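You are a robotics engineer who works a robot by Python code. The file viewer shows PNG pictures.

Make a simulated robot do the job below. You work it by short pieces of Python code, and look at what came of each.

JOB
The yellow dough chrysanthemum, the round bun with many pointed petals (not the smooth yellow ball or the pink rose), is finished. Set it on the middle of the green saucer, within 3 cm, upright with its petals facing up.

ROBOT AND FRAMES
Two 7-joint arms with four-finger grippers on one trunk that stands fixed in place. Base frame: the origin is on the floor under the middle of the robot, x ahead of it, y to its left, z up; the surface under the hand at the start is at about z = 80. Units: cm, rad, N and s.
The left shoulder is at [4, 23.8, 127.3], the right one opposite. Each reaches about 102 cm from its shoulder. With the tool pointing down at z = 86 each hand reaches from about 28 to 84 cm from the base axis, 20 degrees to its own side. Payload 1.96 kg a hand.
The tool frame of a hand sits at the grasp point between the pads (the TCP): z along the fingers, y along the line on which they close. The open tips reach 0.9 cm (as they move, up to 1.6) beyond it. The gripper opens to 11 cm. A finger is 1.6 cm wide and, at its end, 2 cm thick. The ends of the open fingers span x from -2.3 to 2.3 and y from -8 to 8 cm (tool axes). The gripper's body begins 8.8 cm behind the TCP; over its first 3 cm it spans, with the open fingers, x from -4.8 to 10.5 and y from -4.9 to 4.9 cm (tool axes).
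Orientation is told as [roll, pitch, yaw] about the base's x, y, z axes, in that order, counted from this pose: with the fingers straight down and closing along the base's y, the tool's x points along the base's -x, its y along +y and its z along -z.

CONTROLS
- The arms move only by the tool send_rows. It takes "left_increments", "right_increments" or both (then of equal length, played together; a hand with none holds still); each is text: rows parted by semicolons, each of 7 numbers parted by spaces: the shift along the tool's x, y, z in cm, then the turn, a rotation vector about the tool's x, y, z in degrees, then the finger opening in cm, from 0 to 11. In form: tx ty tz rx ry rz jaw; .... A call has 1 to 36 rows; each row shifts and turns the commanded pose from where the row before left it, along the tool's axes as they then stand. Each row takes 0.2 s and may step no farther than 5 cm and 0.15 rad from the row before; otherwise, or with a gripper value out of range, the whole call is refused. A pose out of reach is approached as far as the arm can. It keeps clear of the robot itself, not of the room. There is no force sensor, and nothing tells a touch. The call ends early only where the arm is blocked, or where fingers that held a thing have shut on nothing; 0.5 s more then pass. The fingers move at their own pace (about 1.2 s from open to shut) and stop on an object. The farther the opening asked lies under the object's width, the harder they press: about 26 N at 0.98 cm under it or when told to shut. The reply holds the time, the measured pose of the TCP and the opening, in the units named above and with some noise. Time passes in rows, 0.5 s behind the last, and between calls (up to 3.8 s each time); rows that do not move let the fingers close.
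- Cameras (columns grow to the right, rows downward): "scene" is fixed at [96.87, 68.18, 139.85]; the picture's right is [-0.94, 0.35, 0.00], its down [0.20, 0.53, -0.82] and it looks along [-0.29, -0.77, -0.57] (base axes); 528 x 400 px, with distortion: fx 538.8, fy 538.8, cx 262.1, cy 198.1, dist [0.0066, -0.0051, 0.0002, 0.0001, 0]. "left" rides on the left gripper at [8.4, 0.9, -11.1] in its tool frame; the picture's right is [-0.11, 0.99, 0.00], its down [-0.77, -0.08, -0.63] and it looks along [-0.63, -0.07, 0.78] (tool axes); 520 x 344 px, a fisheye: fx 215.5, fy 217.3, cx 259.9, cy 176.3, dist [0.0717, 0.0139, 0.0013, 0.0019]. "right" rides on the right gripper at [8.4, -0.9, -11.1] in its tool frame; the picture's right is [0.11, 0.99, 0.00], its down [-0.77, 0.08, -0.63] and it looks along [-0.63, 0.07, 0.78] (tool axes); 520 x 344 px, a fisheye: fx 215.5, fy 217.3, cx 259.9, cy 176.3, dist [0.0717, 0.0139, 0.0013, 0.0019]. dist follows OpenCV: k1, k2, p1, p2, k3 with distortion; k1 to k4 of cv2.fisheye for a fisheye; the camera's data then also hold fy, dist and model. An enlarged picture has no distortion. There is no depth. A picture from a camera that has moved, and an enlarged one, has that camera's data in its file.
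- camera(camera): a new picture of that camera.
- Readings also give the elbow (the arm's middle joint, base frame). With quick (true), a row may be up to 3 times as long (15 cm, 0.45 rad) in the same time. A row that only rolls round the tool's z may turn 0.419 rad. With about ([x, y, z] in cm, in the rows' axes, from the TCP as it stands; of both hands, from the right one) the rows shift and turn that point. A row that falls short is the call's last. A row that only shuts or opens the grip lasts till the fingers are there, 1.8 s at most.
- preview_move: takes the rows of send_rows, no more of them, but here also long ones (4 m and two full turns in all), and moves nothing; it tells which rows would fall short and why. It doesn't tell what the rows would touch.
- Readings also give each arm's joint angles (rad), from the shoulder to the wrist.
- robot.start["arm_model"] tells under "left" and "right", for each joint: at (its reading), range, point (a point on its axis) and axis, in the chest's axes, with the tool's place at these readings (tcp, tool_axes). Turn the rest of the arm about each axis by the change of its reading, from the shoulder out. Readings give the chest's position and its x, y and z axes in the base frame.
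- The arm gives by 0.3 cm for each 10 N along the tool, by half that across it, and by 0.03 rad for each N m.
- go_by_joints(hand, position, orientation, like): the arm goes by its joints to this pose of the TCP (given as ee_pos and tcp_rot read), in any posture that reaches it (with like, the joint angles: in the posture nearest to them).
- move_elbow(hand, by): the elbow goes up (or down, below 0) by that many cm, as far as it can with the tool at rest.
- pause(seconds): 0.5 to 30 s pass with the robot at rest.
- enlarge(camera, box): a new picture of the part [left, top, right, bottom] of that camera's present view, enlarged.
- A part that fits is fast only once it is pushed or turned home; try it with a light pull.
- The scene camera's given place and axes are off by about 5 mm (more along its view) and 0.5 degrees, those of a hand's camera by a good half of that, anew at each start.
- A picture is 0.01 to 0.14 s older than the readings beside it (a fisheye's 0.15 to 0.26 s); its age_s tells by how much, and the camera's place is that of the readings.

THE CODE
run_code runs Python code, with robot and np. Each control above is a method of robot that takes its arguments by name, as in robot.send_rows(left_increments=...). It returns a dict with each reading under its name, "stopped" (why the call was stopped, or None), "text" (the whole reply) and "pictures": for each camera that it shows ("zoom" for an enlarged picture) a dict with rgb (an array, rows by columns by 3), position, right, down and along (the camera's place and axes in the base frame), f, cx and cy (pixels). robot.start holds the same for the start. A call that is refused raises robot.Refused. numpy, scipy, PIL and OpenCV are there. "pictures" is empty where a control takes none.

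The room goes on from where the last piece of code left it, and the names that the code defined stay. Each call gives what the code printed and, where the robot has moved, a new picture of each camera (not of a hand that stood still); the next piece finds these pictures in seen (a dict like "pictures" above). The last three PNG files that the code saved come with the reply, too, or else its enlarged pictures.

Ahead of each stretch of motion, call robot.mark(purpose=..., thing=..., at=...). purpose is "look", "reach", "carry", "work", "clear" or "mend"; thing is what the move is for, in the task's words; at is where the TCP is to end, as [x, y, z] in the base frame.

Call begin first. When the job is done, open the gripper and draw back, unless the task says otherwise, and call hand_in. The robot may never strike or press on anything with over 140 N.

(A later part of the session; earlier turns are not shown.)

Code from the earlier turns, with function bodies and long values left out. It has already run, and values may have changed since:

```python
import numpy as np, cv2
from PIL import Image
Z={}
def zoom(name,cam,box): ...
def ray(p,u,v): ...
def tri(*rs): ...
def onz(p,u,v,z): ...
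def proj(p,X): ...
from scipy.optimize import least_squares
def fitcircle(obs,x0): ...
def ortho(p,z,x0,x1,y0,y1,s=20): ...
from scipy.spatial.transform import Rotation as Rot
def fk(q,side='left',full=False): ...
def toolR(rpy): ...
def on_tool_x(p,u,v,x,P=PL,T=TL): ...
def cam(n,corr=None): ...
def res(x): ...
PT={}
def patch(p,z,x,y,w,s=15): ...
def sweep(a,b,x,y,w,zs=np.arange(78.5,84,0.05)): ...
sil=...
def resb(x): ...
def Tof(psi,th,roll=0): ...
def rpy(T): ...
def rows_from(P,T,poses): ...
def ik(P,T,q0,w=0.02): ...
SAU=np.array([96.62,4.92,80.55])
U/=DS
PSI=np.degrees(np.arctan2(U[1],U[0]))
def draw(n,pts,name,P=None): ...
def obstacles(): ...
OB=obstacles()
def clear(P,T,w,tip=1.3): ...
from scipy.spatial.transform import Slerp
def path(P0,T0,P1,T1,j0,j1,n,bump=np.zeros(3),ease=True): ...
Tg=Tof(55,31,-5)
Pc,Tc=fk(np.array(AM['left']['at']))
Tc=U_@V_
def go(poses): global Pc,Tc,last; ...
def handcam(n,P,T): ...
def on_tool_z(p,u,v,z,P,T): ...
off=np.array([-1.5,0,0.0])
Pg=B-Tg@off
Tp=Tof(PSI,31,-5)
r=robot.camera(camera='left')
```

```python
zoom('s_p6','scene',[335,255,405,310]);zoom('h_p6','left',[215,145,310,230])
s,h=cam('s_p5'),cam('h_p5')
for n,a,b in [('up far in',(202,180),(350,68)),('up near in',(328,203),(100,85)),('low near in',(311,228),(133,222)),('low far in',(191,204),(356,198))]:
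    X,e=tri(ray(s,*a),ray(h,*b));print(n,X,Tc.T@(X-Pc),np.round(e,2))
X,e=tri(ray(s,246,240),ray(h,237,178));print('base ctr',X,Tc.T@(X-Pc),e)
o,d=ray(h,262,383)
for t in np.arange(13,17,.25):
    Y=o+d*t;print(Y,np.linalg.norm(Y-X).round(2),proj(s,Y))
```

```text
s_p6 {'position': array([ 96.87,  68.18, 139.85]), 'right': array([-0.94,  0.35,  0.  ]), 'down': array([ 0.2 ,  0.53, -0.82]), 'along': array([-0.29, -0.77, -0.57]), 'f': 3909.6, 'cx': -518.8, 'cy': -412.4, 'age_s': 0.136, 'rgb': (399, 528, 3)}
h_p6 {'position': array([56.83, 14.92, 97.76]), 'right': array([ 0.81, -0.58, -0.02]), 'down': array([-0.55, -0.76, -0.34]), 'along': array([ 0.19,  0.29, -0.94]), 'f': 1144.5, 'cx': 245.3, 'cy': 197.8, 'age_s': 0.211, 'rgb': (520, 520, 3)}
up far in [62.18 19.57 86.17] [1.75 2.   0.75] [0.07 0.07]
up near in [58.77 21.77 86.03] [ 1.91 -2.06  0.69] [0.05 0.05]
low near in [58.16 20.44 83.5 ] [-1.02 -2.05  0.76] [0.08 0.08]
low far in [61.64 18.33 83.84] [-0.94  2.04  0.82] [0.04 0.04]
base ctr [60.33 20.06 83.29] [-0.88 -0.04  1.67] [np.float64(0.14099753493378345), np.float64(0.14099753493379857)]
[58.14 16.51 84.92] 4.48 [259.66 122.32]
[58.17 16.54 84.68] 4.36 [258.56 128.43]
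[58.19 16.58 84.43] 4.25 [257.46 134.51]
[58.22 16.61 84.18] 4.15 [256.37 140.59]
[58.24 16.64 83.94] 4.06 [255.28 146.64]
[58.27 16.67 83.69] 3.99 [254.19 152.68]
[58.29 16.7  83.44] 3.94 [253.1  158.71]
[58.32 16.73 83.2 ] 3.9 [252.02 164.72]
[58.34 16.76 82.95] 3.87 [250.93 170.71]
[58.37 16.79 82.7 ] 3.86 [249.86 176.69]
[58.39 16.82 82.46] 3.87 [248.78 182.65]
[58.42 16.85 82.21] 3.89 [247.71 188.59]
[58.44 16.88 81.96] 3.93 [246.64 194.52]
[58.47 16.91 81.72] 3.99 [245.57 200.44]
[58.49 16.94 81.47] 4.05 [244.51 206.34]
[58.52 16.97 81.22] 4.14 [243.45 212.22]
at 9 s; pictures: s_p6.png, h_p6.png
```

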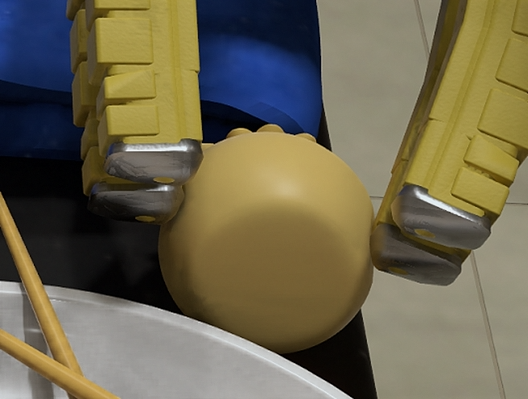

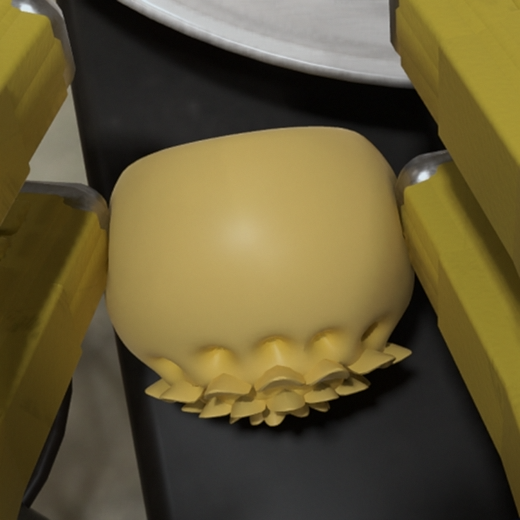

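```python
from scipy.interpolate import CubicSpline
def spline(Ps,T0,T1,j,n,r0=0.0,r1=1.0):
    Ps=np.array(Ps,float);d=np.r_[0,np.cumsum(np.linalg.norm(np.diff(Ps,axis=0),axis=1))];cs=CubicSpline(d/d[-1],Ps,bc_type='natural')
    sl=Slerp([0,1],Rot.from_matrix([T0,T1]));out=[]
    for k in range(1,n+1):
        t=k/n;s=.25*t+.75*(3*t*t-2*t**3)
        out.append((cs(s),sl(float(np.clip((s-r0)/(r1-r0),0,1))).as_matrix(),j))
    return out
def online(dist,z):  # point on the shoulder-saucer line, dist short of the saucer's middle
    p=SAU-dist*U;p[2]=z;return p
Tp=Tof(PSI,31,0)
Ph=online(20,84.9)
way=spline([Pc,[60.3,18.3,88.3],[64,14,89.4],[72,10.2,88.2],Ph],Tc,Tp,3.8,16,.08,.95)
for P,T,j in way:
    c=P+[0,0,-1.9]-.5*T[:,2]*[1,1,0]
    print(P,clear(P,T,4.6,1.05),{k:round(float(np.linalg.norm(v-c,axis=1).min()-2.5),1) for k,v in OB.items()})
pv=robot.preview_move(left_increments=rows_from(Pc,Tc,way+[(online(12,83),Tp,3.8),(online(2.9,84.5),Tp,3.8)]))['text'];print(pv)
if 'every row' in pv:
    robot.mark(purpose='mend',thing='yellow dough chrysanthemum',at=online(12,82.95).tolist())
    go(way)
```

```text
[59.78 19.18 85.55] {'plate': 2.51, 'chop': 1.17, 'cloth': 2.7, 'table': 3.0} {'plate': 0.9, 'chop': 3.2, 'cloth': 1.6}
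[59.87 18.99 86.57] {'plate': 3.16, 'chop': 1.71, 'cloth': 3.49, 'table': 4.01} {'plate': 1.5, 'chop': 3.3, 'cloth': 2.2}
[60.09 18.62 87.75] {'plate': 4.19, 'chop': 2.63, 'cloth': 4.22, 'table': 5.2} {'plate': 2.3, 'chop': 3.6, 'cloth': 2.9}
[60.62 17.84 88.76] {'plate': 5.22, 'chop': 3.37, 'cloth': 4.61, 'table': 6.2} {'plate': 3.2, 'chop': 3.7, 'cloth': 3.2}
[61.58 16.57 89.3 ] {'plate': 5.53, 'chop': 3.67, 'cloth': 4.79, 'table': 6.74} {'plate': 3.8, 'chop': 3.2, 'cloth': 3.2}
[62.97 14.99 89.43] {'plate': 5.33, 'chop': 3.63, 'cloth': 4.75, 'table': 6.87} {'plate': 4.3, 'chop': 2.4, 'cloth': 2.9}
[64.66 13.46 89.38] {'plate': 5.03, 'chop': 3.84, 'cloth': 4.7, 'table': 6.81} {'plate': 4.6, 'chop': 1.7, 'cloth': 2.7}
[66.51 12.26 89.3 ] {'plate': 4.79, 'chop': 3.49, 'cloth': 4.78, 'table': 6.73} {'plate': 5.0, 'chop': 2.0, 'cloth': 2.6}
[68.41 11.36 89.12] {'plate': 4.58, 'chop': 3.93, 'cloth': 4.82, 'table': 6.56} {'plate': 5.2, 'chop': 3.0, 'cloth': 3.0}
[70.27 10.7  88.77] {'plate': 4.36, 'chop': 4.83, 'cloth': 5.42, 'table': 6.21} {'plate': 5.4, 'chop': 4.3, 'cloth': 3.9}
[71.99 10.2  88.21] {'plate': 4.16, 'chop': 5.47, 'cloth': 5.91, 'table': 5.64} {'plate': 5.6, 'chop': 5.7, 'cloth': 4.9}
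[73.49  9.8  87.44] {'plate': 4.14, 'chop': 4.42, 'cloth': 5.18, 'table': 4.87} {'plate': 5.8, 'chop': 6.9, 'cloth': 6.0}
[74.76  9.48 86.61] {'plate': 4.31, 'chop': 3.61, 'cloth': 4.46, 'table': 4.05} {'plate': 6.0, 'chop': 8.0, 'cloth': 6.9}
[75.79  9.22 85.86] {'plate': 4.28, 'chop': 3.34, 'cloth': 4.0, 'table': 3.29} {'plate': 6.3, 'chop': 9.0, 'cloth': 7.8}
[76.56  9.03 85.26] {'plate': 3.69, 'chop': 3.26, 'cloth': 3.64, 'table': 2.7} {'plate': 6.6, 'chop': 9.8, 'cloth': 8.5}
[77.02  8.92 84.9 ] {'plate': 3.37, 'chop': 3.19, 'cloth': 3.52, 'table': 2.34} {'plate': 6.9, 'chop': 10.2, 'cloth': 9.0}
every row is in reach
time: 12.8
left_ee_pos: [76.99, 8.95, 84.94]
left_tcp_rot: [-0.005, 1.031, 2.937]
left_gripper_width: 3.91
left_joint angles: [1.393, 0.361, -2.159, 1.478, 0.298, -0.974, -0.883]
left_elbow: [45.57, 36.8, 118.07]
right_ee_pos: [57.85, -16.62, 101.79]
right_tcp_rot: [-0.001, 0.0, 0.152]
right_gripper_width: 11.03
right_joint angles: [1.47, 0.627, -1.499, 1.808, 2.133, -1.957, 1.663]
right_elbow: [41.91, -47.18, 123.81]
left joints allow a turn about the tool's z of: [2.443, -5.061]
chest position: [-0.01, 0.04, 127.39]
chest axes: [[1.0, 0.0, 0.0], [0.0, 1.0, 0.0], [0.0, 0.0, 1.0]]
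cmd [77.02  8.92 84.9 ] [-0.0, 1.03, 2.94] stopped None
fk [76.98  8.94 84.93] rot err deg [0.13 0.07 0.09]
at 13 s; pictures: scene, left
```

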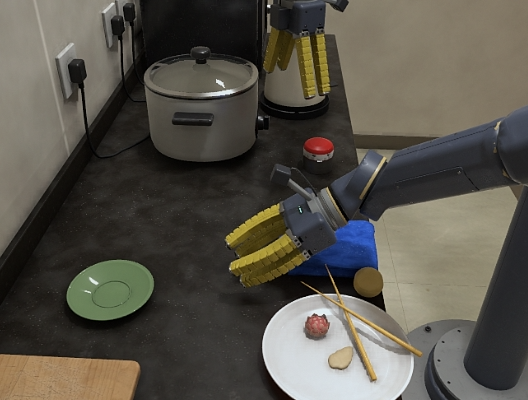

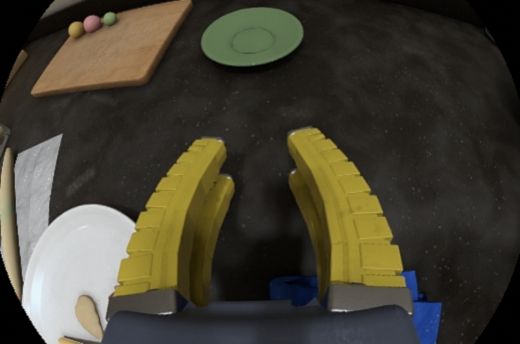

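```python
zoom('s_q1','scene',[325,245,415,315]);zoom('r_q1','right',[385,115,470,195]);zoom('h_q1','left',[190,0,315,85])
r=robot.camera(camera='right');Image.fromarray(r['pictures']['right']['rgb']).save('r.png')
for n in('s_q1','r_q1'):Image.fromarray(Z[n]['rgb']).save(n+'.png')
```

```text
s_q1 {'position': array([ 96.87,  68.18, 139.85]), 'right': array([-0.94,  0.35,  0.  ]), 'down': array([ 0.2 ,  0.53, -0.82]), 'along': array([-0.29, -0.77, -0.57]), 'f': 3073.5, 'cx': -351.1, 'cy': -267.5, 'age_s': 0.13, 'rgb': (399, 528, 3)}
r_q1 {'position': array([ 49.66, -18.79, 112.86]), 'right': array([-0.26,  0.97, -0.  ]), 'down': array([0.75, 0.2 , 0.63]), 'along': array([ 0.61,  0.16, -0.78]), 'f': 759.6, 'cx': -484.8, 'cy': 362.1, 'age_s': 0.177, 'rgb': (520, 520, 3)}
h_q1 {'position': array([71.62,  9.18, 97.81]), 'right': array([-0.25, -0.96, -0.09]), 'down': array([-0.9 ,  0.27, -0.34]), 'along': array([ 0.35, -0.  , -0.94]), 'f': 724.7, 'cx': 292.2, 'cy': 785.3, 'age_s': 0.204, 'rgb': (520, 520, 3)}
at 13 s; pictures: r.png, s_q1.png, r_q1.png
```

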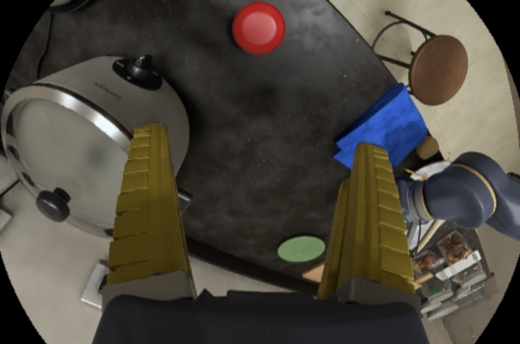

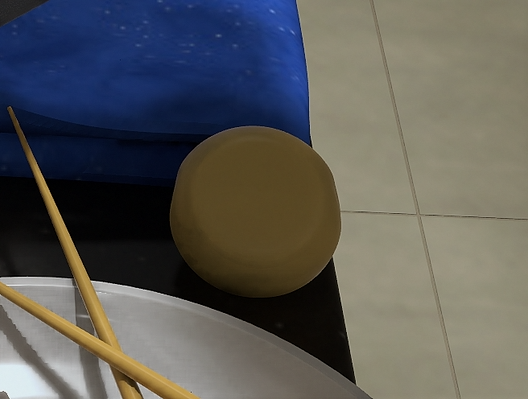

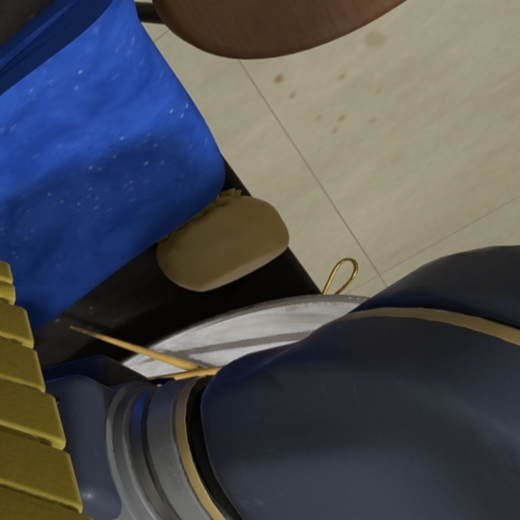

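```python
zoom('s_q2','scene',[340,260,396,303]);zoom('r_q2','right',[408,129,448,169])
def bright(n,g=.6):
    im=(255*(Z[n]['rgb']/255.)**g).astype('u1');im=cv2.resize(im,None,fx=2,fy=2,interpolation=cv2.INTER_CUBIC);Image.fromarray(im).save(n+'.png')
bright('s_q2');bright('r_q2');bright('s_p6',.8)
```

```text
s_q2 {'position': array([ 96.87,  68.18, 139.85]), 'right': array([-0.94,  0.35,  0.  ]), 'down': array([ 0.2 ,  0.53, -0.82]), 'along': array([-0.29, -0.77, -0.57]), 'f': 5001.0, 'cx': -718.5, 'cy': -574.1, 'age_s': 0.13, 'rgb': (399, 528, 3)}
r_q2 {'position': array([ 49.66, -18.79, 112.86]), 'right': array([-0.26,  0.97, -0.  ]), 'down': array([0.75, 0.2 , 0.63]), 'along': array([ 0.61,  0.16, -0.78]), 'f': 1633.0, 'cx': -1279.8, 'cy': 515.4, 'age_s': 0.177, 'rgb': (520, 520, 3)}
at 13 s; pictures: s_q2.png, r_q2.png, s_p6.png
```

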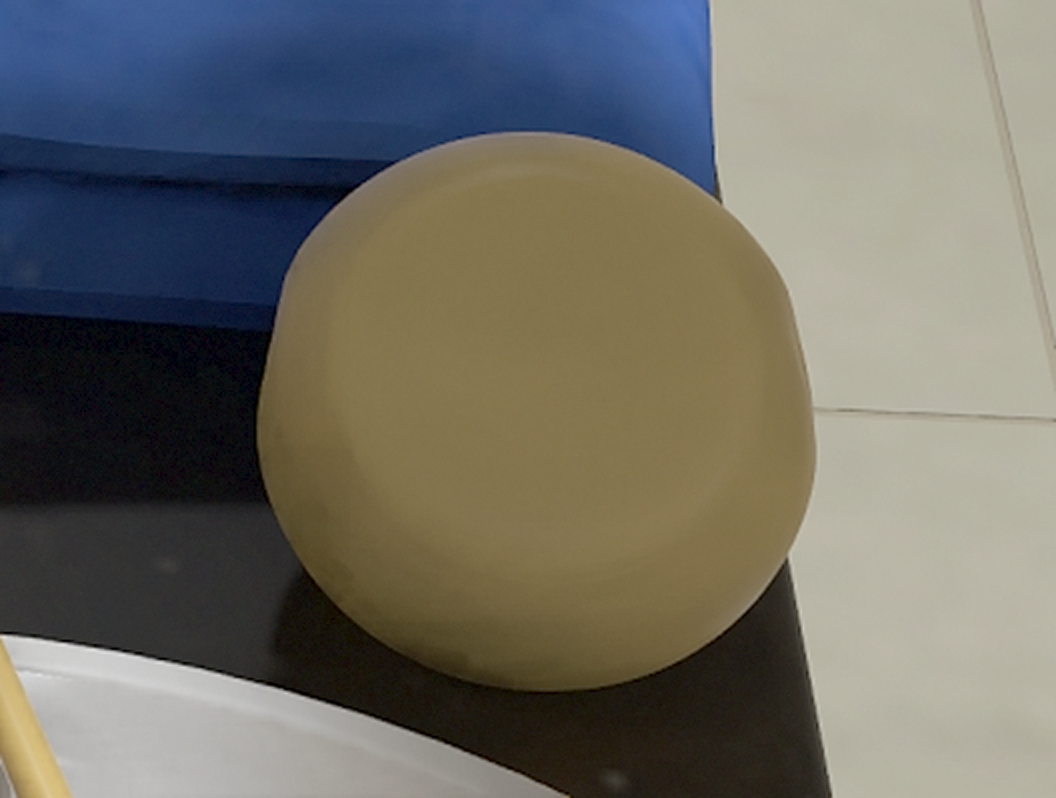

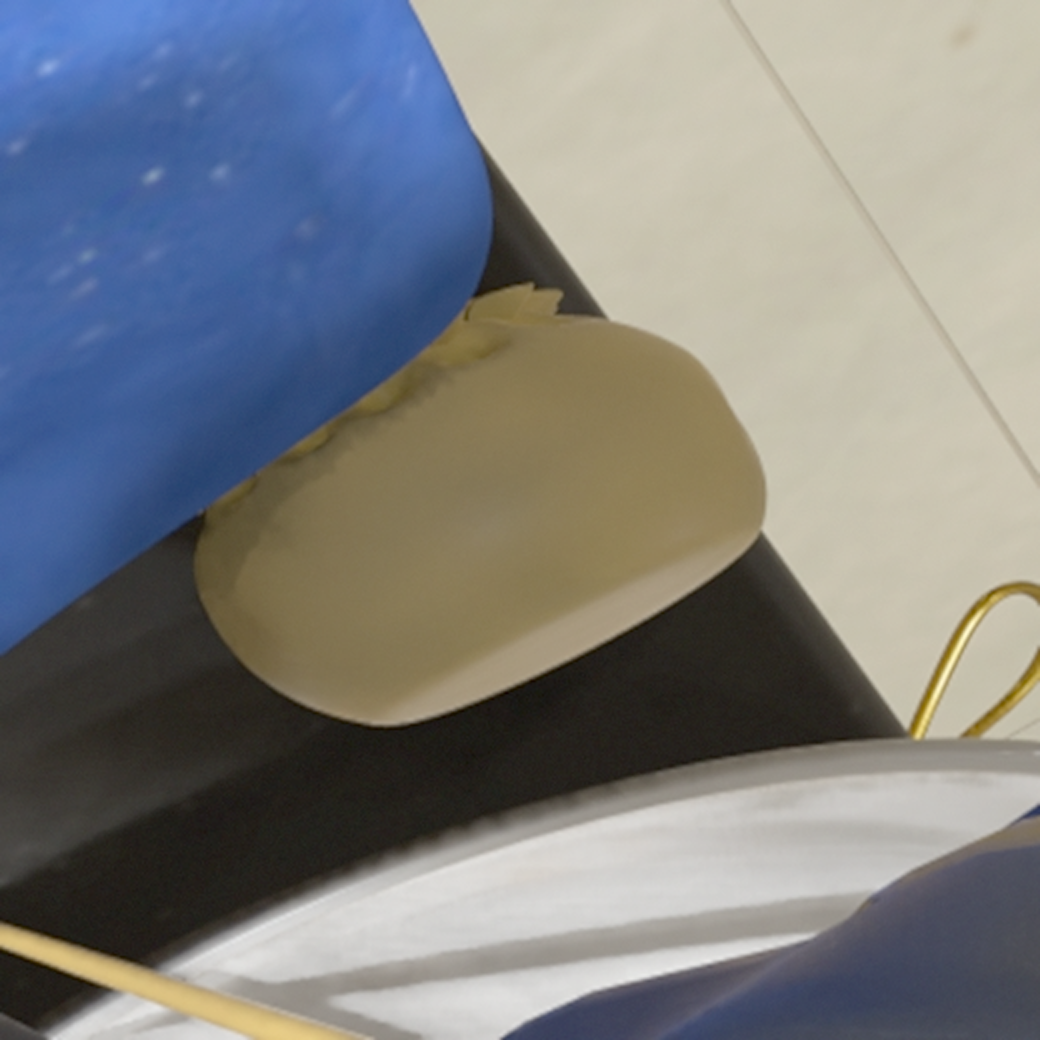

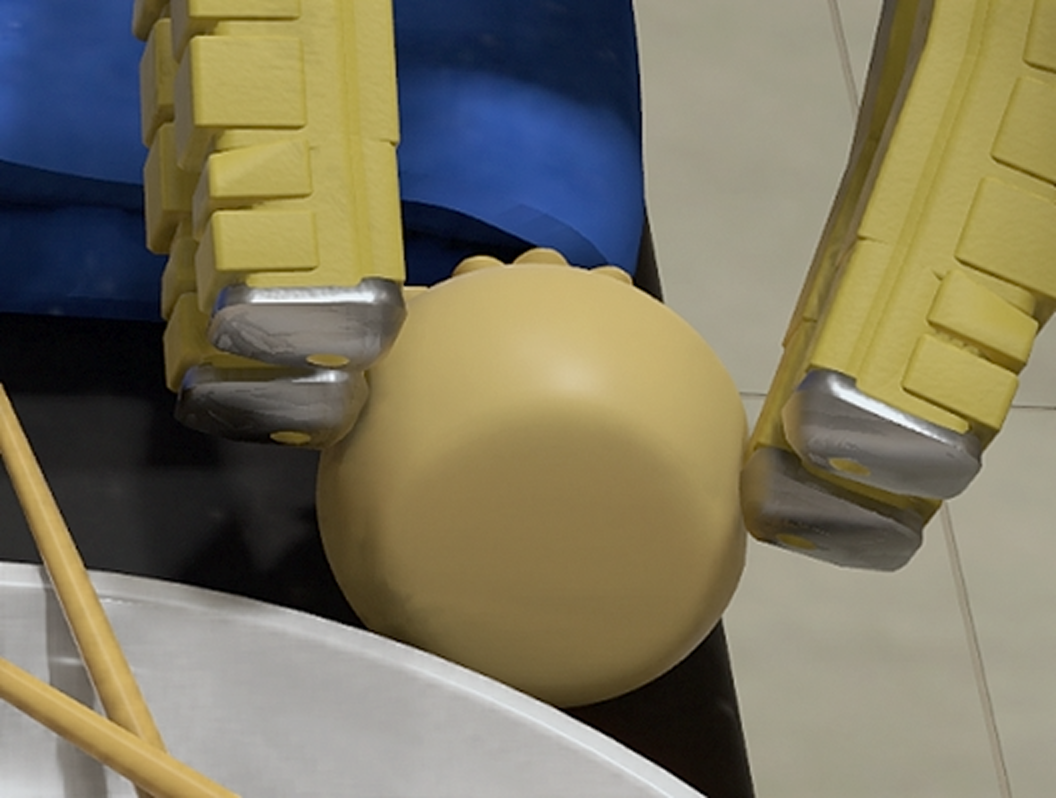

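```python
def body(par):
    R,h0,ht,n1,n2=par
    t=np.linspace(0,np.pi/2,14)
    lo=np.c_[R*np.abs(np.cos(t))**(2/n1),-h0*np.sin(t)**(2/n1)];up=np.c_[R*np.abs(np.cos(t))**(2/n2),ht*np.sin(t)**(2/n2)]
    return np.vstack([lo[::-1],up[1:]])
def axis(psi,el):
    psi,el=np.radians([psi,el]);return np.array([np.cos(psi)*np.cos(el),np.sin(psi)*np.cos(el),np.sin(el)])
def silres(p,pts,c,a,par):
    R,h0,ht,n1,n2=par;out=[]
    for u,v in pts:
        o,d=ray(p,u,v);t=(c-o)@d+np.linspace(-2.5,2.5,201);X=o+t[:,None]*d-c
        h=X@a;r=np.linalg.norm(X-h[:,None]*a,axis=1)
        f=np.where(h<0,((r/R)**n1+(np.abs(h)/h0)**n1)**(1/n1),((r/R)**n2+(np.abs(h)/ht)**n2)**(1/n2))
        out.append((f.min()-1)*2)
    return out
H=lambda L:[(u/2,v/2) for u,v in L]
silq=[('s_q2',H([(535,131),(420,151),(330,212),(650,158),(740,225),(259,430),(285,540),(360,630),(450,675),(560,690),(680,661),(770,585),(814,470)])),
('r_q2',H([(195,560),(215,630),(270,684),(330,714),(385,726),(470,703),(560,663),(650,617),(730,565),(762,520),(620,322),(660,334),(203,520)]))]
def f(x):
    r=[]
    for n,pts in silq:r+=silres(cam(n),pts,x[:3],-axis(x[3],x[4]),x[5:10])
    for n,pts in sil:r+=silres(cam(n),pts,np.array([x[10],x[11],80.05+x[6]]),np.array([0,0,1.]),x[5:10])
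    return r
r=least_squares(f,[59.2,17.9,82.2,62,40,2.33,1.35,2,3,2,59.6,18.87]);print(r.x,np.abs(r.fun).max())
print(np.sqrt(np.diag(np.linalg.inv(r.jac.T@r.jac)))*.03)
BQ=r.x[:3];AQ=-axis(*r.x[3:5]);PAR=r.x[5:10];print(body(PAR))
zoom('s_hand','scene',[215,140,415,300])
p=cam('s_hand');im=p['rgb'].copy();im=cv2.resize((255*(im/255.)**.7).astype('u1'),None,fx=2,fy=2,interpolation=cv2.INTER_CUBIC)
for X in [(8.4,.9,-11.1),(10.5,.9,-8.8),(10.5,.9,-11.8),(-4.8,0,-8.8),(0,0,0)]:
    u,v=2*proj(p,Pc+Tc@X);cv2.circle(im,(int(u),int(v)),3,(255,0,0),-1)
Image.fromarray(im).save('s_hand.png');Image.fromarray(Z['h_q1']['rgb']).save('h_q1.png')
```

```text
[59.09 17.15 81.79 63.24 35.84  2.29  1.8   2.29  4.14  1.47 59.6  18.86] 0.06397527296553118
[0.05 0.09 0.08 1.46 2.17 0.01 0.12 0.49 0.31 0.3  0.01 0.01]
[[ 0.   -1.8 ]
 [ 0.82 -1.79]
 [ 1.15 -1.77]
 [ 1.39 -1.74]
 [ 1.58 -1.7 ]
 [ 1.74 -1.64]
 [ 1.88 -1.56]
 [ 1.99 -1.48]
 [ 2.09 -1.37]
 [ 2.16 -1.24]
 [ 2.22 -1.09]
 [ 2.26 -0.9 ]
 [ 2.29 -0.65]
 [ 2.29 -0.  ]
 [ 2.27  0.13]
 [ 2.2   0.33]
 [ 2.09  0.56]
 [ 1.94  0.81]
 [ 1.76  1.06]
 [ 1.54  1.31]
 [ 1.31  1.54]
 [ 1.06  1.76]
 [ 0.81  1.94]
 [ 0.56  2.09]
 [ 0.33  2.2 ]
 [ 0.13  2.27]
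 [ 0.    2.29]]
s_hand {'position': array([ 96.87,  68.18, 139.85]), 'right': array([-0.94,  0.35,  0.  ]), 'down': array([ 0.2 ,  0.53, -0.82]), 'along': array([-0.29, -0.77, -0.57]), 'f': 1344.8, 'cx': 132.1, 'cy': 144.8, 'age_s': 0.13, 'rgb': (399, 528, 3)}
at 13 s; pictures: s_hand.png, h_q1.png
```

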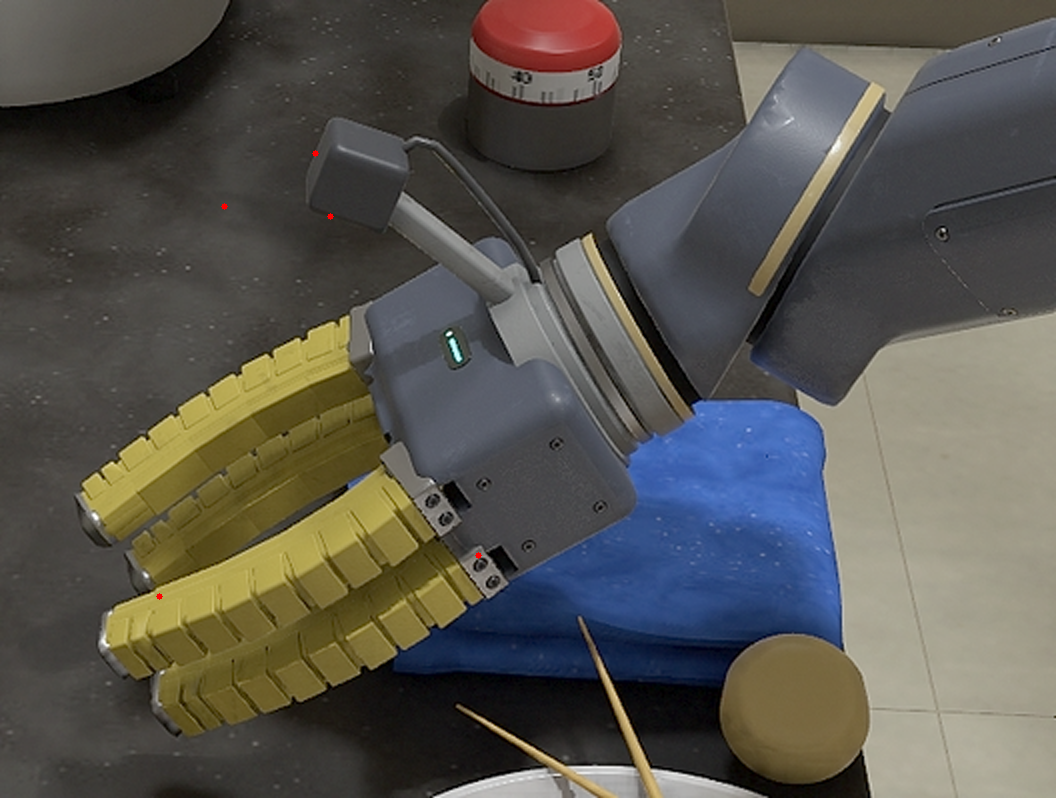

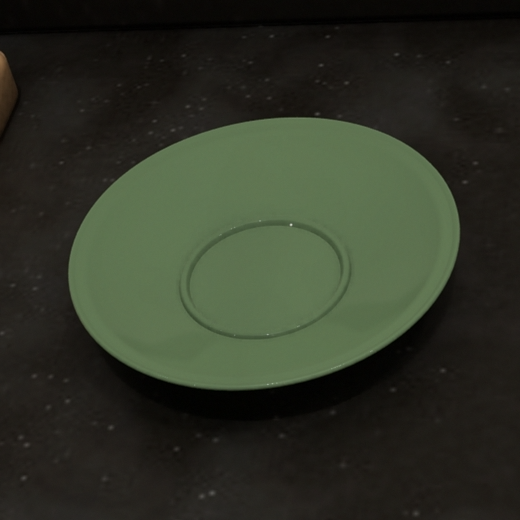

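```python
silp=[('h_p6',[(126,165),(160,148),(200,138),(240,131),(290,127),(340,128),(372,141),(392,165),(414,255),(410,295),(395,322),(108,300),(118,335),(140,362)]),
('s_p6',H([(317,495),(335,580),(375,630),(600,700),(680,662),(735,590),(540,265),(440,281),(660,300),(720,355)]))]
def f(x):
    r=[]
    for n,pts in silq:r+=silres(cam(n),pts,x[:3],-axis(x[3],x[4]),x[5:10])
    for n,pts in sil:r+=silres(cam(n),pts,np.array([x[10],x[11],80.05+x[6]]),np.array([0,0,1.]),x[5:10])
    for n,pts in silp:r+=silres(cam(n),pts,x[12:15],-axis(x[15],x[16]),x[5:10])
    r+=[(x[9]-2.1)*.3,(x[6]+x[7]-3.4)*.3]
    return r
for el in(35,55):
    r=least_squares(f,[59.2,17.9,82.2,62,el,2.33,1.35,2,3,2,59.6,18.87,59.6,18.8,83,58,15]);print(r.x,r.cost,np.abs(r.fun).max())
BQ=r.x[:3];AQ=-axis(*r.x[3:5]);PAR=r.x[5:10];print(body(PAR).T)
def ring(c,a,h,r,n=40):
    e1=np.cross(a,[0.01,0,1.]);e1/=np.linalg.norm(e1);e2=np.cross(a,e1)
    return [c+a*h+r*(np.cos(t)*e1+np.sin(t)*e2) for t in np.linspace(0,2*np.pi,n)]
pts=ring(BQ,AQ,-PAR[1],1.5)+ring(BQ,AQ,0,2.33)+ring(BQ,AQ,3.2-PAR[1],1.9)
print('lowest',np.min(np.array(pts)[:,2]),min(np.min(np.array(ring(BQ,AQ,h,r_))[:,2]) for r_,h in body(PAR)))
draw('s_q2',pts,'a');draw('r_q2',pts,'b')
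print('saucer',fitcircle([(cam('s_sau'),[(61,232),(290,65),(446,172),(213,333),(127,120),(375,280)]),(cam('h_q1'),[(68,272),(300,117),(460,228),(225,390)])],[95,10,82,7]),tri(ray(cam('s_sau'),260,217),ray(cam('h_q1'),265,280)))
```

```text
[59.17 17.3  81.93 63.12 34.16  2.29  1.57  1.88  3.73  2.07 59.6  18.85
 59.55 18.81 82.19 60.65  5.54] 0.06554277975455765 0.13932021527726635
[59.19 17.38 81.85 49.16 67.09  2.29  1.6   1.84  3.8   2.06 59.6  18.86
 59.53 18.79 82.18 60.78  5.58] 0.06572940716518072 0.13667209185315055
[[ 0.    0.75  1.08  1.32  1.53  1.7   1.84  1.96  2.06  2.14  2.21  2.25
   2.28  2.29  2.27  2.22  2.14  2.03  1.89  1.73  1.53  1.32  1.09  0.84
   0.57  0.29  0.  ]
 [-1.6  -1.59 -1.57 -1.54 -1.5  -1.44 -1.37 -1.29 -1.19 -1.07 -0.93 -0.75
  -0.53 -0.    0.24  0.46  0.67  0.87  1.06  1.23  1.39  1.52  1.63  1.72
   1.79  1.83  1.84]]
lowest 79.63481799564603 79.92194595565378
saucer (array([96.48,  5.02, 81.68,  6.43]), np.float64(0.34639662526553217)) (array([96.56,  5.16, 80.44]), [np.float64(0.2497011346934556), np.float64(0.24970113469345775)])
at 13 s; pictures: a.png, b.png
```

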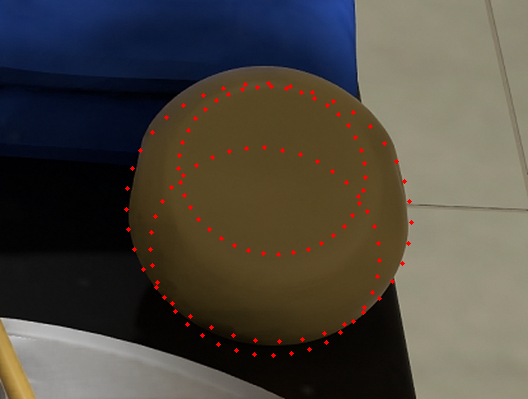

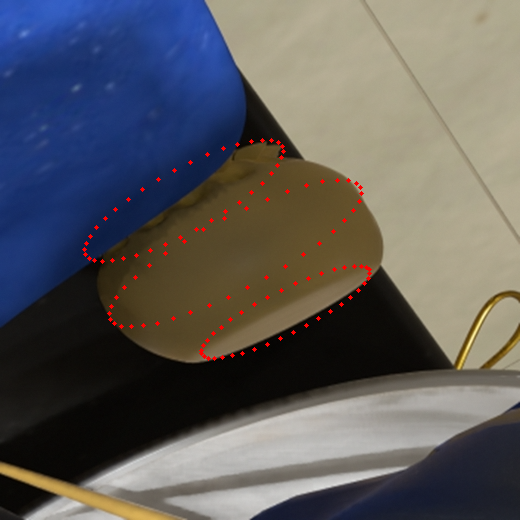

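```python
print(BQ,AQ)
CW=BQ-0.22*AQ;print('widest centre',CW)
def fingerpts(w):
    # outline points of the curled fingers in tool axes, for an asked opening w
    k=np.radians(np.interp(w,[3.3,3.8,5.7,11],[27,24,11,-22]))
    yi=w/2+0.13;out=[]
    zs=np.r_[np.arange(-8.8,0.8,.4),0.85]
    # quadratic inner face: y(-8.8)=2.0, y(.78)=yi, slope at tip=-tan k
    L=9.58;b=np.tan(k);c=(2.0-yi-b*L)/L**2
    for z in zs:
        s=.78-z;y=yi+b*s+c*s*s;sl=np.arctan(b+2*c*s);th=1.8+0.9*max(s,0)/L
        for t in np.linspace(0,1,5):
            ch=.25 if t==0 else 0
            for x in(.7+ch,1.5,2.3-ch):
                for sx in(1,-1):
                    for sy in(1,-1):out.append([sx*x,sy*(y+t*th*np.cos(sl)),z+t*th*np.sin(sl)])
    return np.array(out)
from scipy.spatial import cKDTree
KD={k:cKDTree(v) for k,v in OB.items()}
NE=np.array([np.cos(np.radians(-24)),np.sin(np.radians(-24)),0])
def clear2(P,T,w):
    F=fingerpts(w)@T.T+P
    o={k:round(float(t.query(F)[0].min())-(.15 if k=='chop' else 0),2) for k,t in KD.items()}
    o['table']=round(float(F[F@NE>44.4][:,2].min()-80.05),2);return o
for th in(50,55,60):
  for psi in(40,50,60):
    for roll in(180,174):
        T=Tof(psi,th,roll);P=CW-T@[0,0,.55]
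        print(th,psi,roll,clear2(P,T,5.2),clear2(P,T,3.5),T.T@AQ)
T=Tof(50,55,180);P=CW-T@[0,0,.55]
rng=np.random.default_rng(0);sols=[]
for i in range(60):
    q0=np.r_[1.3,rng.uniform(0,.8),rng.uniform(-2.4,-1),1.7,rng.uniform(-2.8,2.8,3)]
    q,e=ik(P,T,q0,.005)
    if e<.05:sols.append(q)
for q in sorted(sols,key=lambda q:(np.sign(q[5]),np.sign(q[6]),q[2]))[::2]:print(q,fk(q,full=True)[2][3])
```

```text
[59.19 17.38 81.85] [-0.25 -0.29 -0.92]
widest centre [59.25 17.44 82.05]
50 40 180 {'plate': 2.58, 'chop': 0.76, 'cloth': 0.06, 'table': -0.06} {'plate': 2.1, 'chop': 1.35, 'cloth': 0.08, 'table': -0.31} [ 0.89 -0.06  0.46]
50 40 174 {'plate': 2.73, 'chop': 0.78, 'cloth': 0.06, 'table': 0.25} {'plate': 2.24, 'chop': 1.35, 'cloth': 0.06, 'table': -0.07} [0.89 0.03 0.46]
50 50 180 {'plate': 2.29, 'chop': 0.6, 'cloth': 0.06, 'table': -0.06} {'plate': 1.84, 'chop': 1.27, 'cloth': 0.09, 'table': -0.31} [0.89 0.01 0.46]
50 50 174 {'plate': 2.03, 'chop': 0.73, 'cloth': 0.03, 'table': 0.25} {'plate': 1.62, 'chop': 1.39, 'cloth': 0.06, 'table': -0.07} [0.88 0.1  0.46]
50 60 180 {'plate': 1.52, 'chop': 0.6, 'cloth': 0.08, 'table': -0.06} {'plate': 1.25, 'chop': 1.32, 'cloth': 0.08, 'table': -0.31} [0.88 0.07 0.46]
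50 60 174 {'plate': 1.39, 'chop': 0.83, 'cloth': 0.12, 'table': 0.25} {'plate': 1.12, 'chop': 1.5, 'cloth': 0.08, 'table': -0.18} [0.87 0.17 0.46]
55 40 180 {'plate': 2.45, 'chop': 0.74, 'cloth': 0.04, 'table': 0.06} {'plate': 2.03, 'chop': 1.3, 'cloth': 0.05, 'table': -0.21} [ 0.84 -0.06  0.53]
55 40 174 {'plate': 2.56, 'chop': 0.66, 'cloth': 0.04, 'table': 0.34} {'plate': 2.12, 'chop': 1.3, 'cloth': 0.02, 'table': 0.0} [0.85 0.03 0.53]
55 50 180 {'plate': 2.17, 'chop': 0.57, 'cloth': 0.06, 'table': 0.06} {'plate': 1.76, 'chop': 1.21, 'cloth': 0.05, 'table': -0.21} [0.85 0.01 0.53]
55 50 174 {'plate': 1.85, 'chop': 0.6, 'cloth': 0.08, 'table': 0.34} {'plate': 1.49, 'chop': 1.3, 'cloth': 0.05, 'table': 0.0} [0.84 0.09 0.53]
55 60 180 {'plate': 1.38, 'chop': 0.55, 'cloth': 0.1, 'table': 0.06} {'plate': 1.15, 'chop': 1.22, 'cloth': 0.06, 'table': -0.21} [0.84 0.07 0.54]
55 60 174 {'plate': 1.17, 'chop': 0.7, 'cloth': 0.05, 'table': 0.34} {'plate': 0.95, 'chop': 1.42, 'cloth': 0.14, 'table': -0.04} [0.83 0.16 0.54]
60 40 180 {'plate': 2.32, 'chop': 0.73, 'cloth': 0.05, 'table': 0.2} {'plate': 1.99, 'chop': 1.25, 'cloth': 0.1, 'table': -0.09} [ 0.79 -0.06  0.61]
60 40 174 {'plate': 2.41, 'chop': 0.62, 'cloth': 0.12, 'table': 0.44} {'plate': 2.05, 'chop': 1.23, 'cloth': 0.05, 'table': 0.09} [0.8  0.02 0.61]
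60 50 180 {'plate': 2.07, 'chop': 0.54, 'cloth': 0.07, 'table': 0.2} {'plate': 1.73, 'chop': 1.12, 'cloth': 0.1, 'table': -0.09} [0.8  0.01 0.6 ]
60 50 174 {'plate': 1.7, 'chop': 0.54, 'cloth': 0.13, 'table': 0.44} {'plate': 1.4, 'chop': 1.21, 'cloth': 0.03, 'table': 0.09} [0.79 0.09 0.6 ]
60 60 180 {'plate': 1.28, 'chop': 0.51, 'cloth': 0.03, 'table': 0.2} {'plate': 1.11, 'chop': 1.13, 'cloth': 0.11, 'table': -0.09} [0.79 0.07 0.61]
60 60 174 {'plate': 0.98, 'chop': 0.63, 'cloth': 0.11, 'table': 0.44} {'plate': 0.84, 'chop': 1.31, 'cloth': 0.14, 'table': 0.09} [0.78 0.16 0.61]
[ 1.01  0.43 -1.5   1.75  1.4  -2.34  3.  ] [ 39.22  39.49 105.32]
[ 1.01  0.43 -1.5   1.75  1.4  -2.34  3.  ] [ 39.22  39.49 105.32]
[ 1.01  0.43 -1.5   1.75  1.4  -2.34  3.  ] [ 39.22  39.49 105.32]
[ 1.01  0.43 -1.5   1.75  1.4  -2.34  3.  ] [ 39.22  39.49 105.32]
[ 1.01  0.43 -1.5   1.75  1.4  -2.34  3.  ] [ 39.22  39.49 105.32]
[ 1.01  0.43 -1.5   1.75  1.4  -2.34  3.  ] [ 39.22  39.49 105.32]
[ 1.01  0.43 -1.5   1.75  1.4  -2.34  3.  ] [ 39.22  39.49 105.32]
[ 0.3  -0.21 -0.22  1.75  0.07 -2.16  1.64] [19.9  14.03 87.05]
[ 0.28 -0.4  -0.01  1.75 -0.24 -1.91  1.32] [18.34  6.51 89.05]
[ 1.69  0.09 -2.57  1.75 -2.39  1.33 -0.75] [ 48.24  26.1  129.94]
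[ 1.69  0.09 -2.57  1.75 -2.39  1.33 -0.75] [ 48.24  26.1  129.94]
[ 1.69  0.09 -2.57  1.75 -2.39  1.33 -0.75] [ 48.24  26.1  129.94]
[ 1.61  0.2  -2.4   1.75 -2.54  1.52 -0.91] [ 47.86  30.5  126.47]
[ 1.57  0.24 -2.34  1.75 -2.59  1.59 -0.97] [ 47.58  31.88 125.09]
[ 1.4   0.36 -2.06  1.75 -2.86  1.87 -1.25] [ 45.57  36.6  118.49]
[ 1.04  0.44 -1.54  1.75  2.86  2.3  -1.82] [ 39.85  39.55 106.41]
[ 1.04  0.44 -1.54  1.75  2.86  2.3  -1.82] [ 39.85  39.55 106.41]
[ 1.04  0.44 -1.54  1.75  2.86  2.3  -1.82] [ 39.85  39.55 106.41]
[ 1.04  0.44 -1.54  1.75  2.86  2.3  -1.82] [ 39.85  39.55 106.41]
[ 1.04  0.44 -1.54  1.75  2.86  2.3  -1.82] [ 39.85  39.55 106.41]
[ 1.02  0.44 -1.52  1.75  2.83  2.32 -1.85] [ 39.54  39.53 105.86]
at 13 s; pictures: none, as the robot has not moved
```

```python
TE=np.array([np.sin(np.radians(24)),np.cos(np.radians(24)),0])
def nt(n,t,z): return n*NE+t*TE+[0,0,z]
print('timer',PT['tim']@NE,PT['tim']@TE,'cloth',PT['clA']@NE,PT['clA']@TE,[ (onz(cam('r_cl'),u,v,z)@NE,onz(cam('r_cl'),u,v,z)@TE) for u,v,z in[(262,141,80.2),(26,340,80.2)]])
def allsol(P,T,n=50):
    sols=[]
    for i in range(n):
        q0=np.r_[rng.uniform(.3,1.5),rng.uniform(0,.8),rng.uniform(-2.4,-.5),1.7,rng.uniform(-2.8,2.8,3)]
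        q,e=ik(P,T,q0,.005)
        if e<.05 and all(np.abs(q-s).max()>.25 for s in sols):sols.append(q)
    for q in sorted(sols,key=lambda q:(np.sign(q[5]),np.sign(q[4]),q[2])):print('  ',q,fk(q,full=True)[2][3])
for roll in(0,180):
    print('release roll',roll);allsol(nt(51,16,82.5),Tof(-24,0,roll))
for roll in(0,180):
    print('pick roll',roll);allsol(CW+[0,0,.5],Tof(62,60,roll))
```

```text
timer 53.82270588222135 3.4064662444543936 cloth 59.22545286951129 24.338440742653415 [(np.float64(44.87186861890967), np.float64(25.120295747184223)), (np.float64(59.65111425624712), np.float64(24.889705243308594))]
release roll 0
   [ 0.94  0.25 -2.12  1.72 -0.34 -1.74 -0.56] [ 38.22  32.11 100.29]
   [ 0.57  0.35 -1.58  1.72 -0.75 -1.24 -1.02] [26.95 36.07 91.35]
   [ 0.36  0.33 -1.28  1.72 -0.93 -0.96 -1.24] [20.01 35.02 87.46]
   [ 0.14  0.22 -0.96  1.72 -1.09 -0.64 -1.49] [12.04 31.05 84.26]
   [-0.06  0.02 -0.61  1.72 -1.12 -0.24 -1.92] [ 4.06 23.01 82.93]
   [-0.1  -0.04 -0.53  1.72 -0.96 -0.15 -2.19] [ 2.51 20.6  83.07]
   [-0.13 -0.09 -0.47  1.72 -0.52 -0.09 -2.71] [ 1.41 18.56 83.32]
   [-0.13 -0.1  -0.45  1.72 -0.25 -0.08 -3.  ] [ 1.09 17.89 83.42]
   [ 1.2  -0.   -2.57  1.72  0.21 -2.18  0.02] [ 44.31  21.9  108.85]
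   [-0.14 -0.12 -0.43  1.72  0.01 -0.08  3.  ] [ 0.84 17.34 83.52]
   [-0.16 -0.16 -0.39  1.72  0.69 -0.1   2.3 ] [ 0.17 15.71 83.84]
   [-0.15 -0.13 -0.42  1.72 -2.86  0.08 -0.5 ] [ 0.56 16.7  83.64]
   [-0.17 -0.19 -0.35  1.72 -2.22  0.14 -1.23] [-0.35 14.26 84.19]
   [ 0.92  0.26 -2.09  1.72  1.73  1.71  1.51] [37.72 32.51 99.79]
   [ 0.73  0.34 -1.8   1.72  1.71  1.45  1.46] [31.93 35.38 94.82]
   [ 0.33  0.32 -1.24  1.72  1.7   0.93  1.39] [19.   34.68 86.97]
   [-0.08 -0.   -0.57  1.72  1.97  0.2   1.02] [ 3.28 21.84 82.98]
   [-0.13 -0.1  -0.45  1.72  2.82  0.08  0.13] [ 1.12 17.96 83.41]
release roll 180
   [ 0.78  0.32 -1.88  1.72 -0.54 -1.52  2.36] [33.54 34.85 96.07]
   [ 0.48  0.35 -1.45  1.72 -0.83 -1.12  2.03] [23.97 35.89 89.55]
   [-0.04  0.05 -0.64  1.72 -1.14 -0.28  1.29] [ 4.71 23.9  82.93]
   [-0.1  -0.03 -0.54  1.72 -0.98 -0.15  0.97] [ 2.58 20.72 83.06]
   [-0.12 -0.07 -0.49  1.72 -0.69 -0.1   0.62] [ 1.68 19.09 83.24]
   [-0.13 -0.1  -0.45  1.72 -0.24 -0.08  0.12] [ 1.07 17.85 83.43]
   [ 1.15  0.07 -2.46  1.72  0.06 -2.08  3.  ] [ 43.37  24.92 106.86]
   [ 0.99  0.22 -2.19  1.72  1.74  1.82 -1.61] [ 39.61  30.83 101.76]
   [ 0.68  0.34 -1.74  1.72  1.71  1.39 -1.69] [30.57 35.71 93.8 ]
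   [ 0.43  0.34 -1.38  1.72  1.7   1.05 -1.74] [22.25 35.6  88.6 ]
   [-0.07  0.01 -0.59  1.72  1.94  0.21 -2.09] [ 3.57 22.29 82.96]
pick roll 0
   [ 0.36 -0.4   0.02  1.67 -0.15 -2.1  -1.53] [21.53  6.62 90.35]
   [ 1.71  0.09 -2.57  1.67  1.68 -1.24 -0.03] [ 48.18  26.1  130.72]
   [ 1.54  0.27 -2.25  1.67  1.64 -1.61 -0.  ] [ 47.23  33.31 124.07]
   [ 1.3   0.4  -1.85  1.67  1.6  -2.    0.01] [ 44.24  37.96 115.04]
   [ 1.08  0.42 -1.53  1.67  1.57 -2.3   0.02] [ 40.84  38.87 107.67]
   [ 0.91  0.39 -1.28  1.67  1.54 -2.53  0.01] [ 37.76  37.89 102.17]
   [ 0.64  0.25 -0.84  1.67  1.4  -2.86 -0.08] [31.66 32.32 93.65]
   [ 0.39 -0.17 -0.24  1.67  0.33 -2.44 -1.09] [23.43 15.55 88.28]
   [ 1.66  0.17 -2.45  1.67 -2.26  1.37  2.34] [ 48.05  29.05 128.51]
   [ 1.46  0.33 -2.1   1.67 -2.61  1.76  2.06] [ 46.28  35.56 120.71]
   [ 1.3   0.39 -1.86  1.67 -2.86  2.    1.84] [ 44.28  37.93 115.15]
   [ 0.64  0.25 -0.84  1.67  1.95  2.86  0.47] [31.67 32.34 93.68]
   [ 0.41 -0.09 -0.34  1.67  1.61  2.57  0.17] [24.56 18.95 88.28]
   [ 0.36 -0.4   0.02  1.67  1.55  2.11  0.17] [21.53  6.62 90.35]
pick roll 180
   [ 0.36 -0.4   0.02  1.67 -0.15 -2.11  1.61] [21.53  6.62 90.34]
   [ 0.54  0.15 -0.66  1.67  1.19 -2.86  2.86] [28.94 28.3  90.87]
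   [ 0.41 -0.09 -0.33  1.67  0.52 -2.56  2.23] [24.44 18.62 88.26]
   [ 1.71  0.09 -2.57  1.67 -2.15  1.24 -0.72] [ 48.18  26.1  130.72]
   [ 1.33  0.39 -1.91  1.67 -2.81  1.95 -1.26] [ 44.73  37.57 116.27]
   [ 0.99  0.41 -1.41  1.67  2.86  2.41 -1.82] [ 39.38  38.58 104.94]
   [ 0.68  0.29 -0.92  1.67  2.08  2.82 -2.55] [32.84 33.76 95.07]
   [ 0.37 -0.24 -0.16  1.67  1.58  2.34 -2.98] [22.7  12.85 88.58]
at 13 s; pictures: none, as the robot has not moved
```

```python
Tg=Tof(60,60,-4);Pg=CW-Tg@[0,0,.5]
Ppre=Pg-2.0*Tg[:,2]+[0,0,3.0]
way=spline([Pc,[72,10.5,88.3],[63,14.8,89.3],Ppre],Tc,Tg,5.4,14,.05,1)
for P,T,j in way: print(P,clear2(P,T,5.4),np.linalg.norm(fingerpts(5.4)@T.T+P-CW,axis=1).min().round(1))
pv=robot.preview_move(left_increments=rows_from(Pc,Tc,way))['text'];print(pv)
if 'every row' in pv:
    robot.mark(purpose='mend',thing='yellow dough chrysanthemum',at=Pg.tolist())
    go(way)
    zoom('s_r1','scene',[330,235,410,310]);zoom('h_r1','left',[190,95,340,225]);zoom('r_r1','right',[408,129,448,169])
```

```text
[76.54  9.05 85.27] {'plate': 3.74, 'chop': 5.96, 'cloth': 6.36, 'table': 2.6} 11.0
[75.74  9.27 85.89] {'plate': 3.83, 'chop': 6.03, 'cloth': 6.55, 'table': 3.17} 10.7
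[74.64  9.58 86.69] {'plate': 3.91, 'chop': 6.12, 'cloth': 6.58, 'table': 3.87} 10.5
[73.3  10.01 87.57] {'plate': 3.91, 'chop': 5.94, 'cloth': 6.42, 'table': 4.67} 10.4
[71.73 10.61 88.43] {'plate': 3.94, 'chop': 5.39, 'cloth': 6.01, 'table': 5.45} 9.9
[69.97 11.41 89.13] {'plate': 4.27, 'chop': 4.51, 'cloth': 5.38, 'table': 6.11} 9.0
[68.08 12.34 89.59] {'plate': 4.69, 'chop': 3.65, 'cloth': 5.32, 'table': 6.56} 7.8
[66.17 13.31 89.76] {'plate': 5.13, 'chop': 4.1, 'cloth': 5.42, 'table': 6.76} 6.3
[64.34 14.2  89.61] {'plate': 5.65, 'chop': 4.82, 'cloth': 5.27, 'table': 6.69} 5.0
[62.66 14.94 89.19] {'plate': 6.16, 'chop': 4.03, 'cloth': 4.87, 'table': 6.36} 4.4
[61.21 15.49 88.6 ] {'plate': 6.49, 'chop': 3.3, 'cloth': 4.27, 'table': 5.88} 4.5
[60.02 15.9  88.  ] {'plate': 6.4, 'chop': 2.77, 'cloth': 3.67, 'table': 5.62} 4.7
[59.14 16.19 87.51] {'plate': 5.79, 'chop': 2.67, 'cloth': 3.15, 'table': 5.4} 4.9
[58.62 16.36 87.22] {'plate': 5.43, 'chop': 2.78, 'cloth': 2.84, 'table': 5.08} 5.0
every row is in reach
time: 15.9
left_ee_pos: [58.65, 16.42, 87.33]
left_tcp_rot: [0.044, 0.519, -2.013]
left_gripper_width: 5.53
left_joint angles: [1.456, 0.377, -1.965, 1.761, 1.693, -1.944, 0.115]
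left_elbow: [45.85, 37.14, 121.09]
right_ee_pos: [57.86, -16.63, 101.78]
right_tcp_rot: [-0.001, 0.0, 0.152]
right_gripper_width: 11.03
right_joint angles: [1.47, 0.627, -1.499, 1.808, 2.133, -1.957, 1.663]
right_elbow: [41.91, -47.18, 123.81]
left joints allow a turn about the tool's z of: [3.142, -2.793]
chest position: [0.01, 0.04, 127.39]
chest axes: [[1.0, 0.0, -0.0001], [0.0, 1.0, 0.0], [0.0001, 0.0, 1.0]]
cmd [58.62 16.36 87.22] [0.04, 0.522, -2.014] stopped None
fk [58.69 16.4  87.34] rot err deg [-0.19 -0.18 -0.05]
s_r1 {'position': array([ 96.87,  68.18, 139.85]), 'right': array([-0.94,  0.35,  0.  ]), 'down': array([ 0.2 ,  0.53, -0.82]), 'along': array([-0.29, -0.77, -0.57]), 'f': 2867.9, 'cx': -310.0, 'cy': -196.2, 'age_s': 0.116, 'rgb': (399, 528, 3)}
h_r1 {'position': array([ 59.74,  17.82, 101.04]), 'right': array([ 0.85, -0.53, -0.02]), 'down': array([-0.52, -0.84,  0.16]), 'along': array([-0.1 , -0.13, -0.99]), 'f': 695.8, 'cx': 241.0, 'cy': 318.3, 'age_s': 0.191, 'rgb': (520, 520, 3)}
r_r1 {'position': array([ 49.67, -18.8 , 112.86]), 'right': array([-0.26,  0.97, -0.  ]), 'down': array([0.75, 0.2 , 0.63]), 'along': array([ 0.61,  0.16, -0.78]), 'f': 1633.0, 'cx': -1279.8, 'cy': 515.4, 'age_s': 0.196, 'rgb': (520, 520, 3)}
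at 16 s; pictures: scene, left, s_r1.png, h_r1.png, r_r1.png
```

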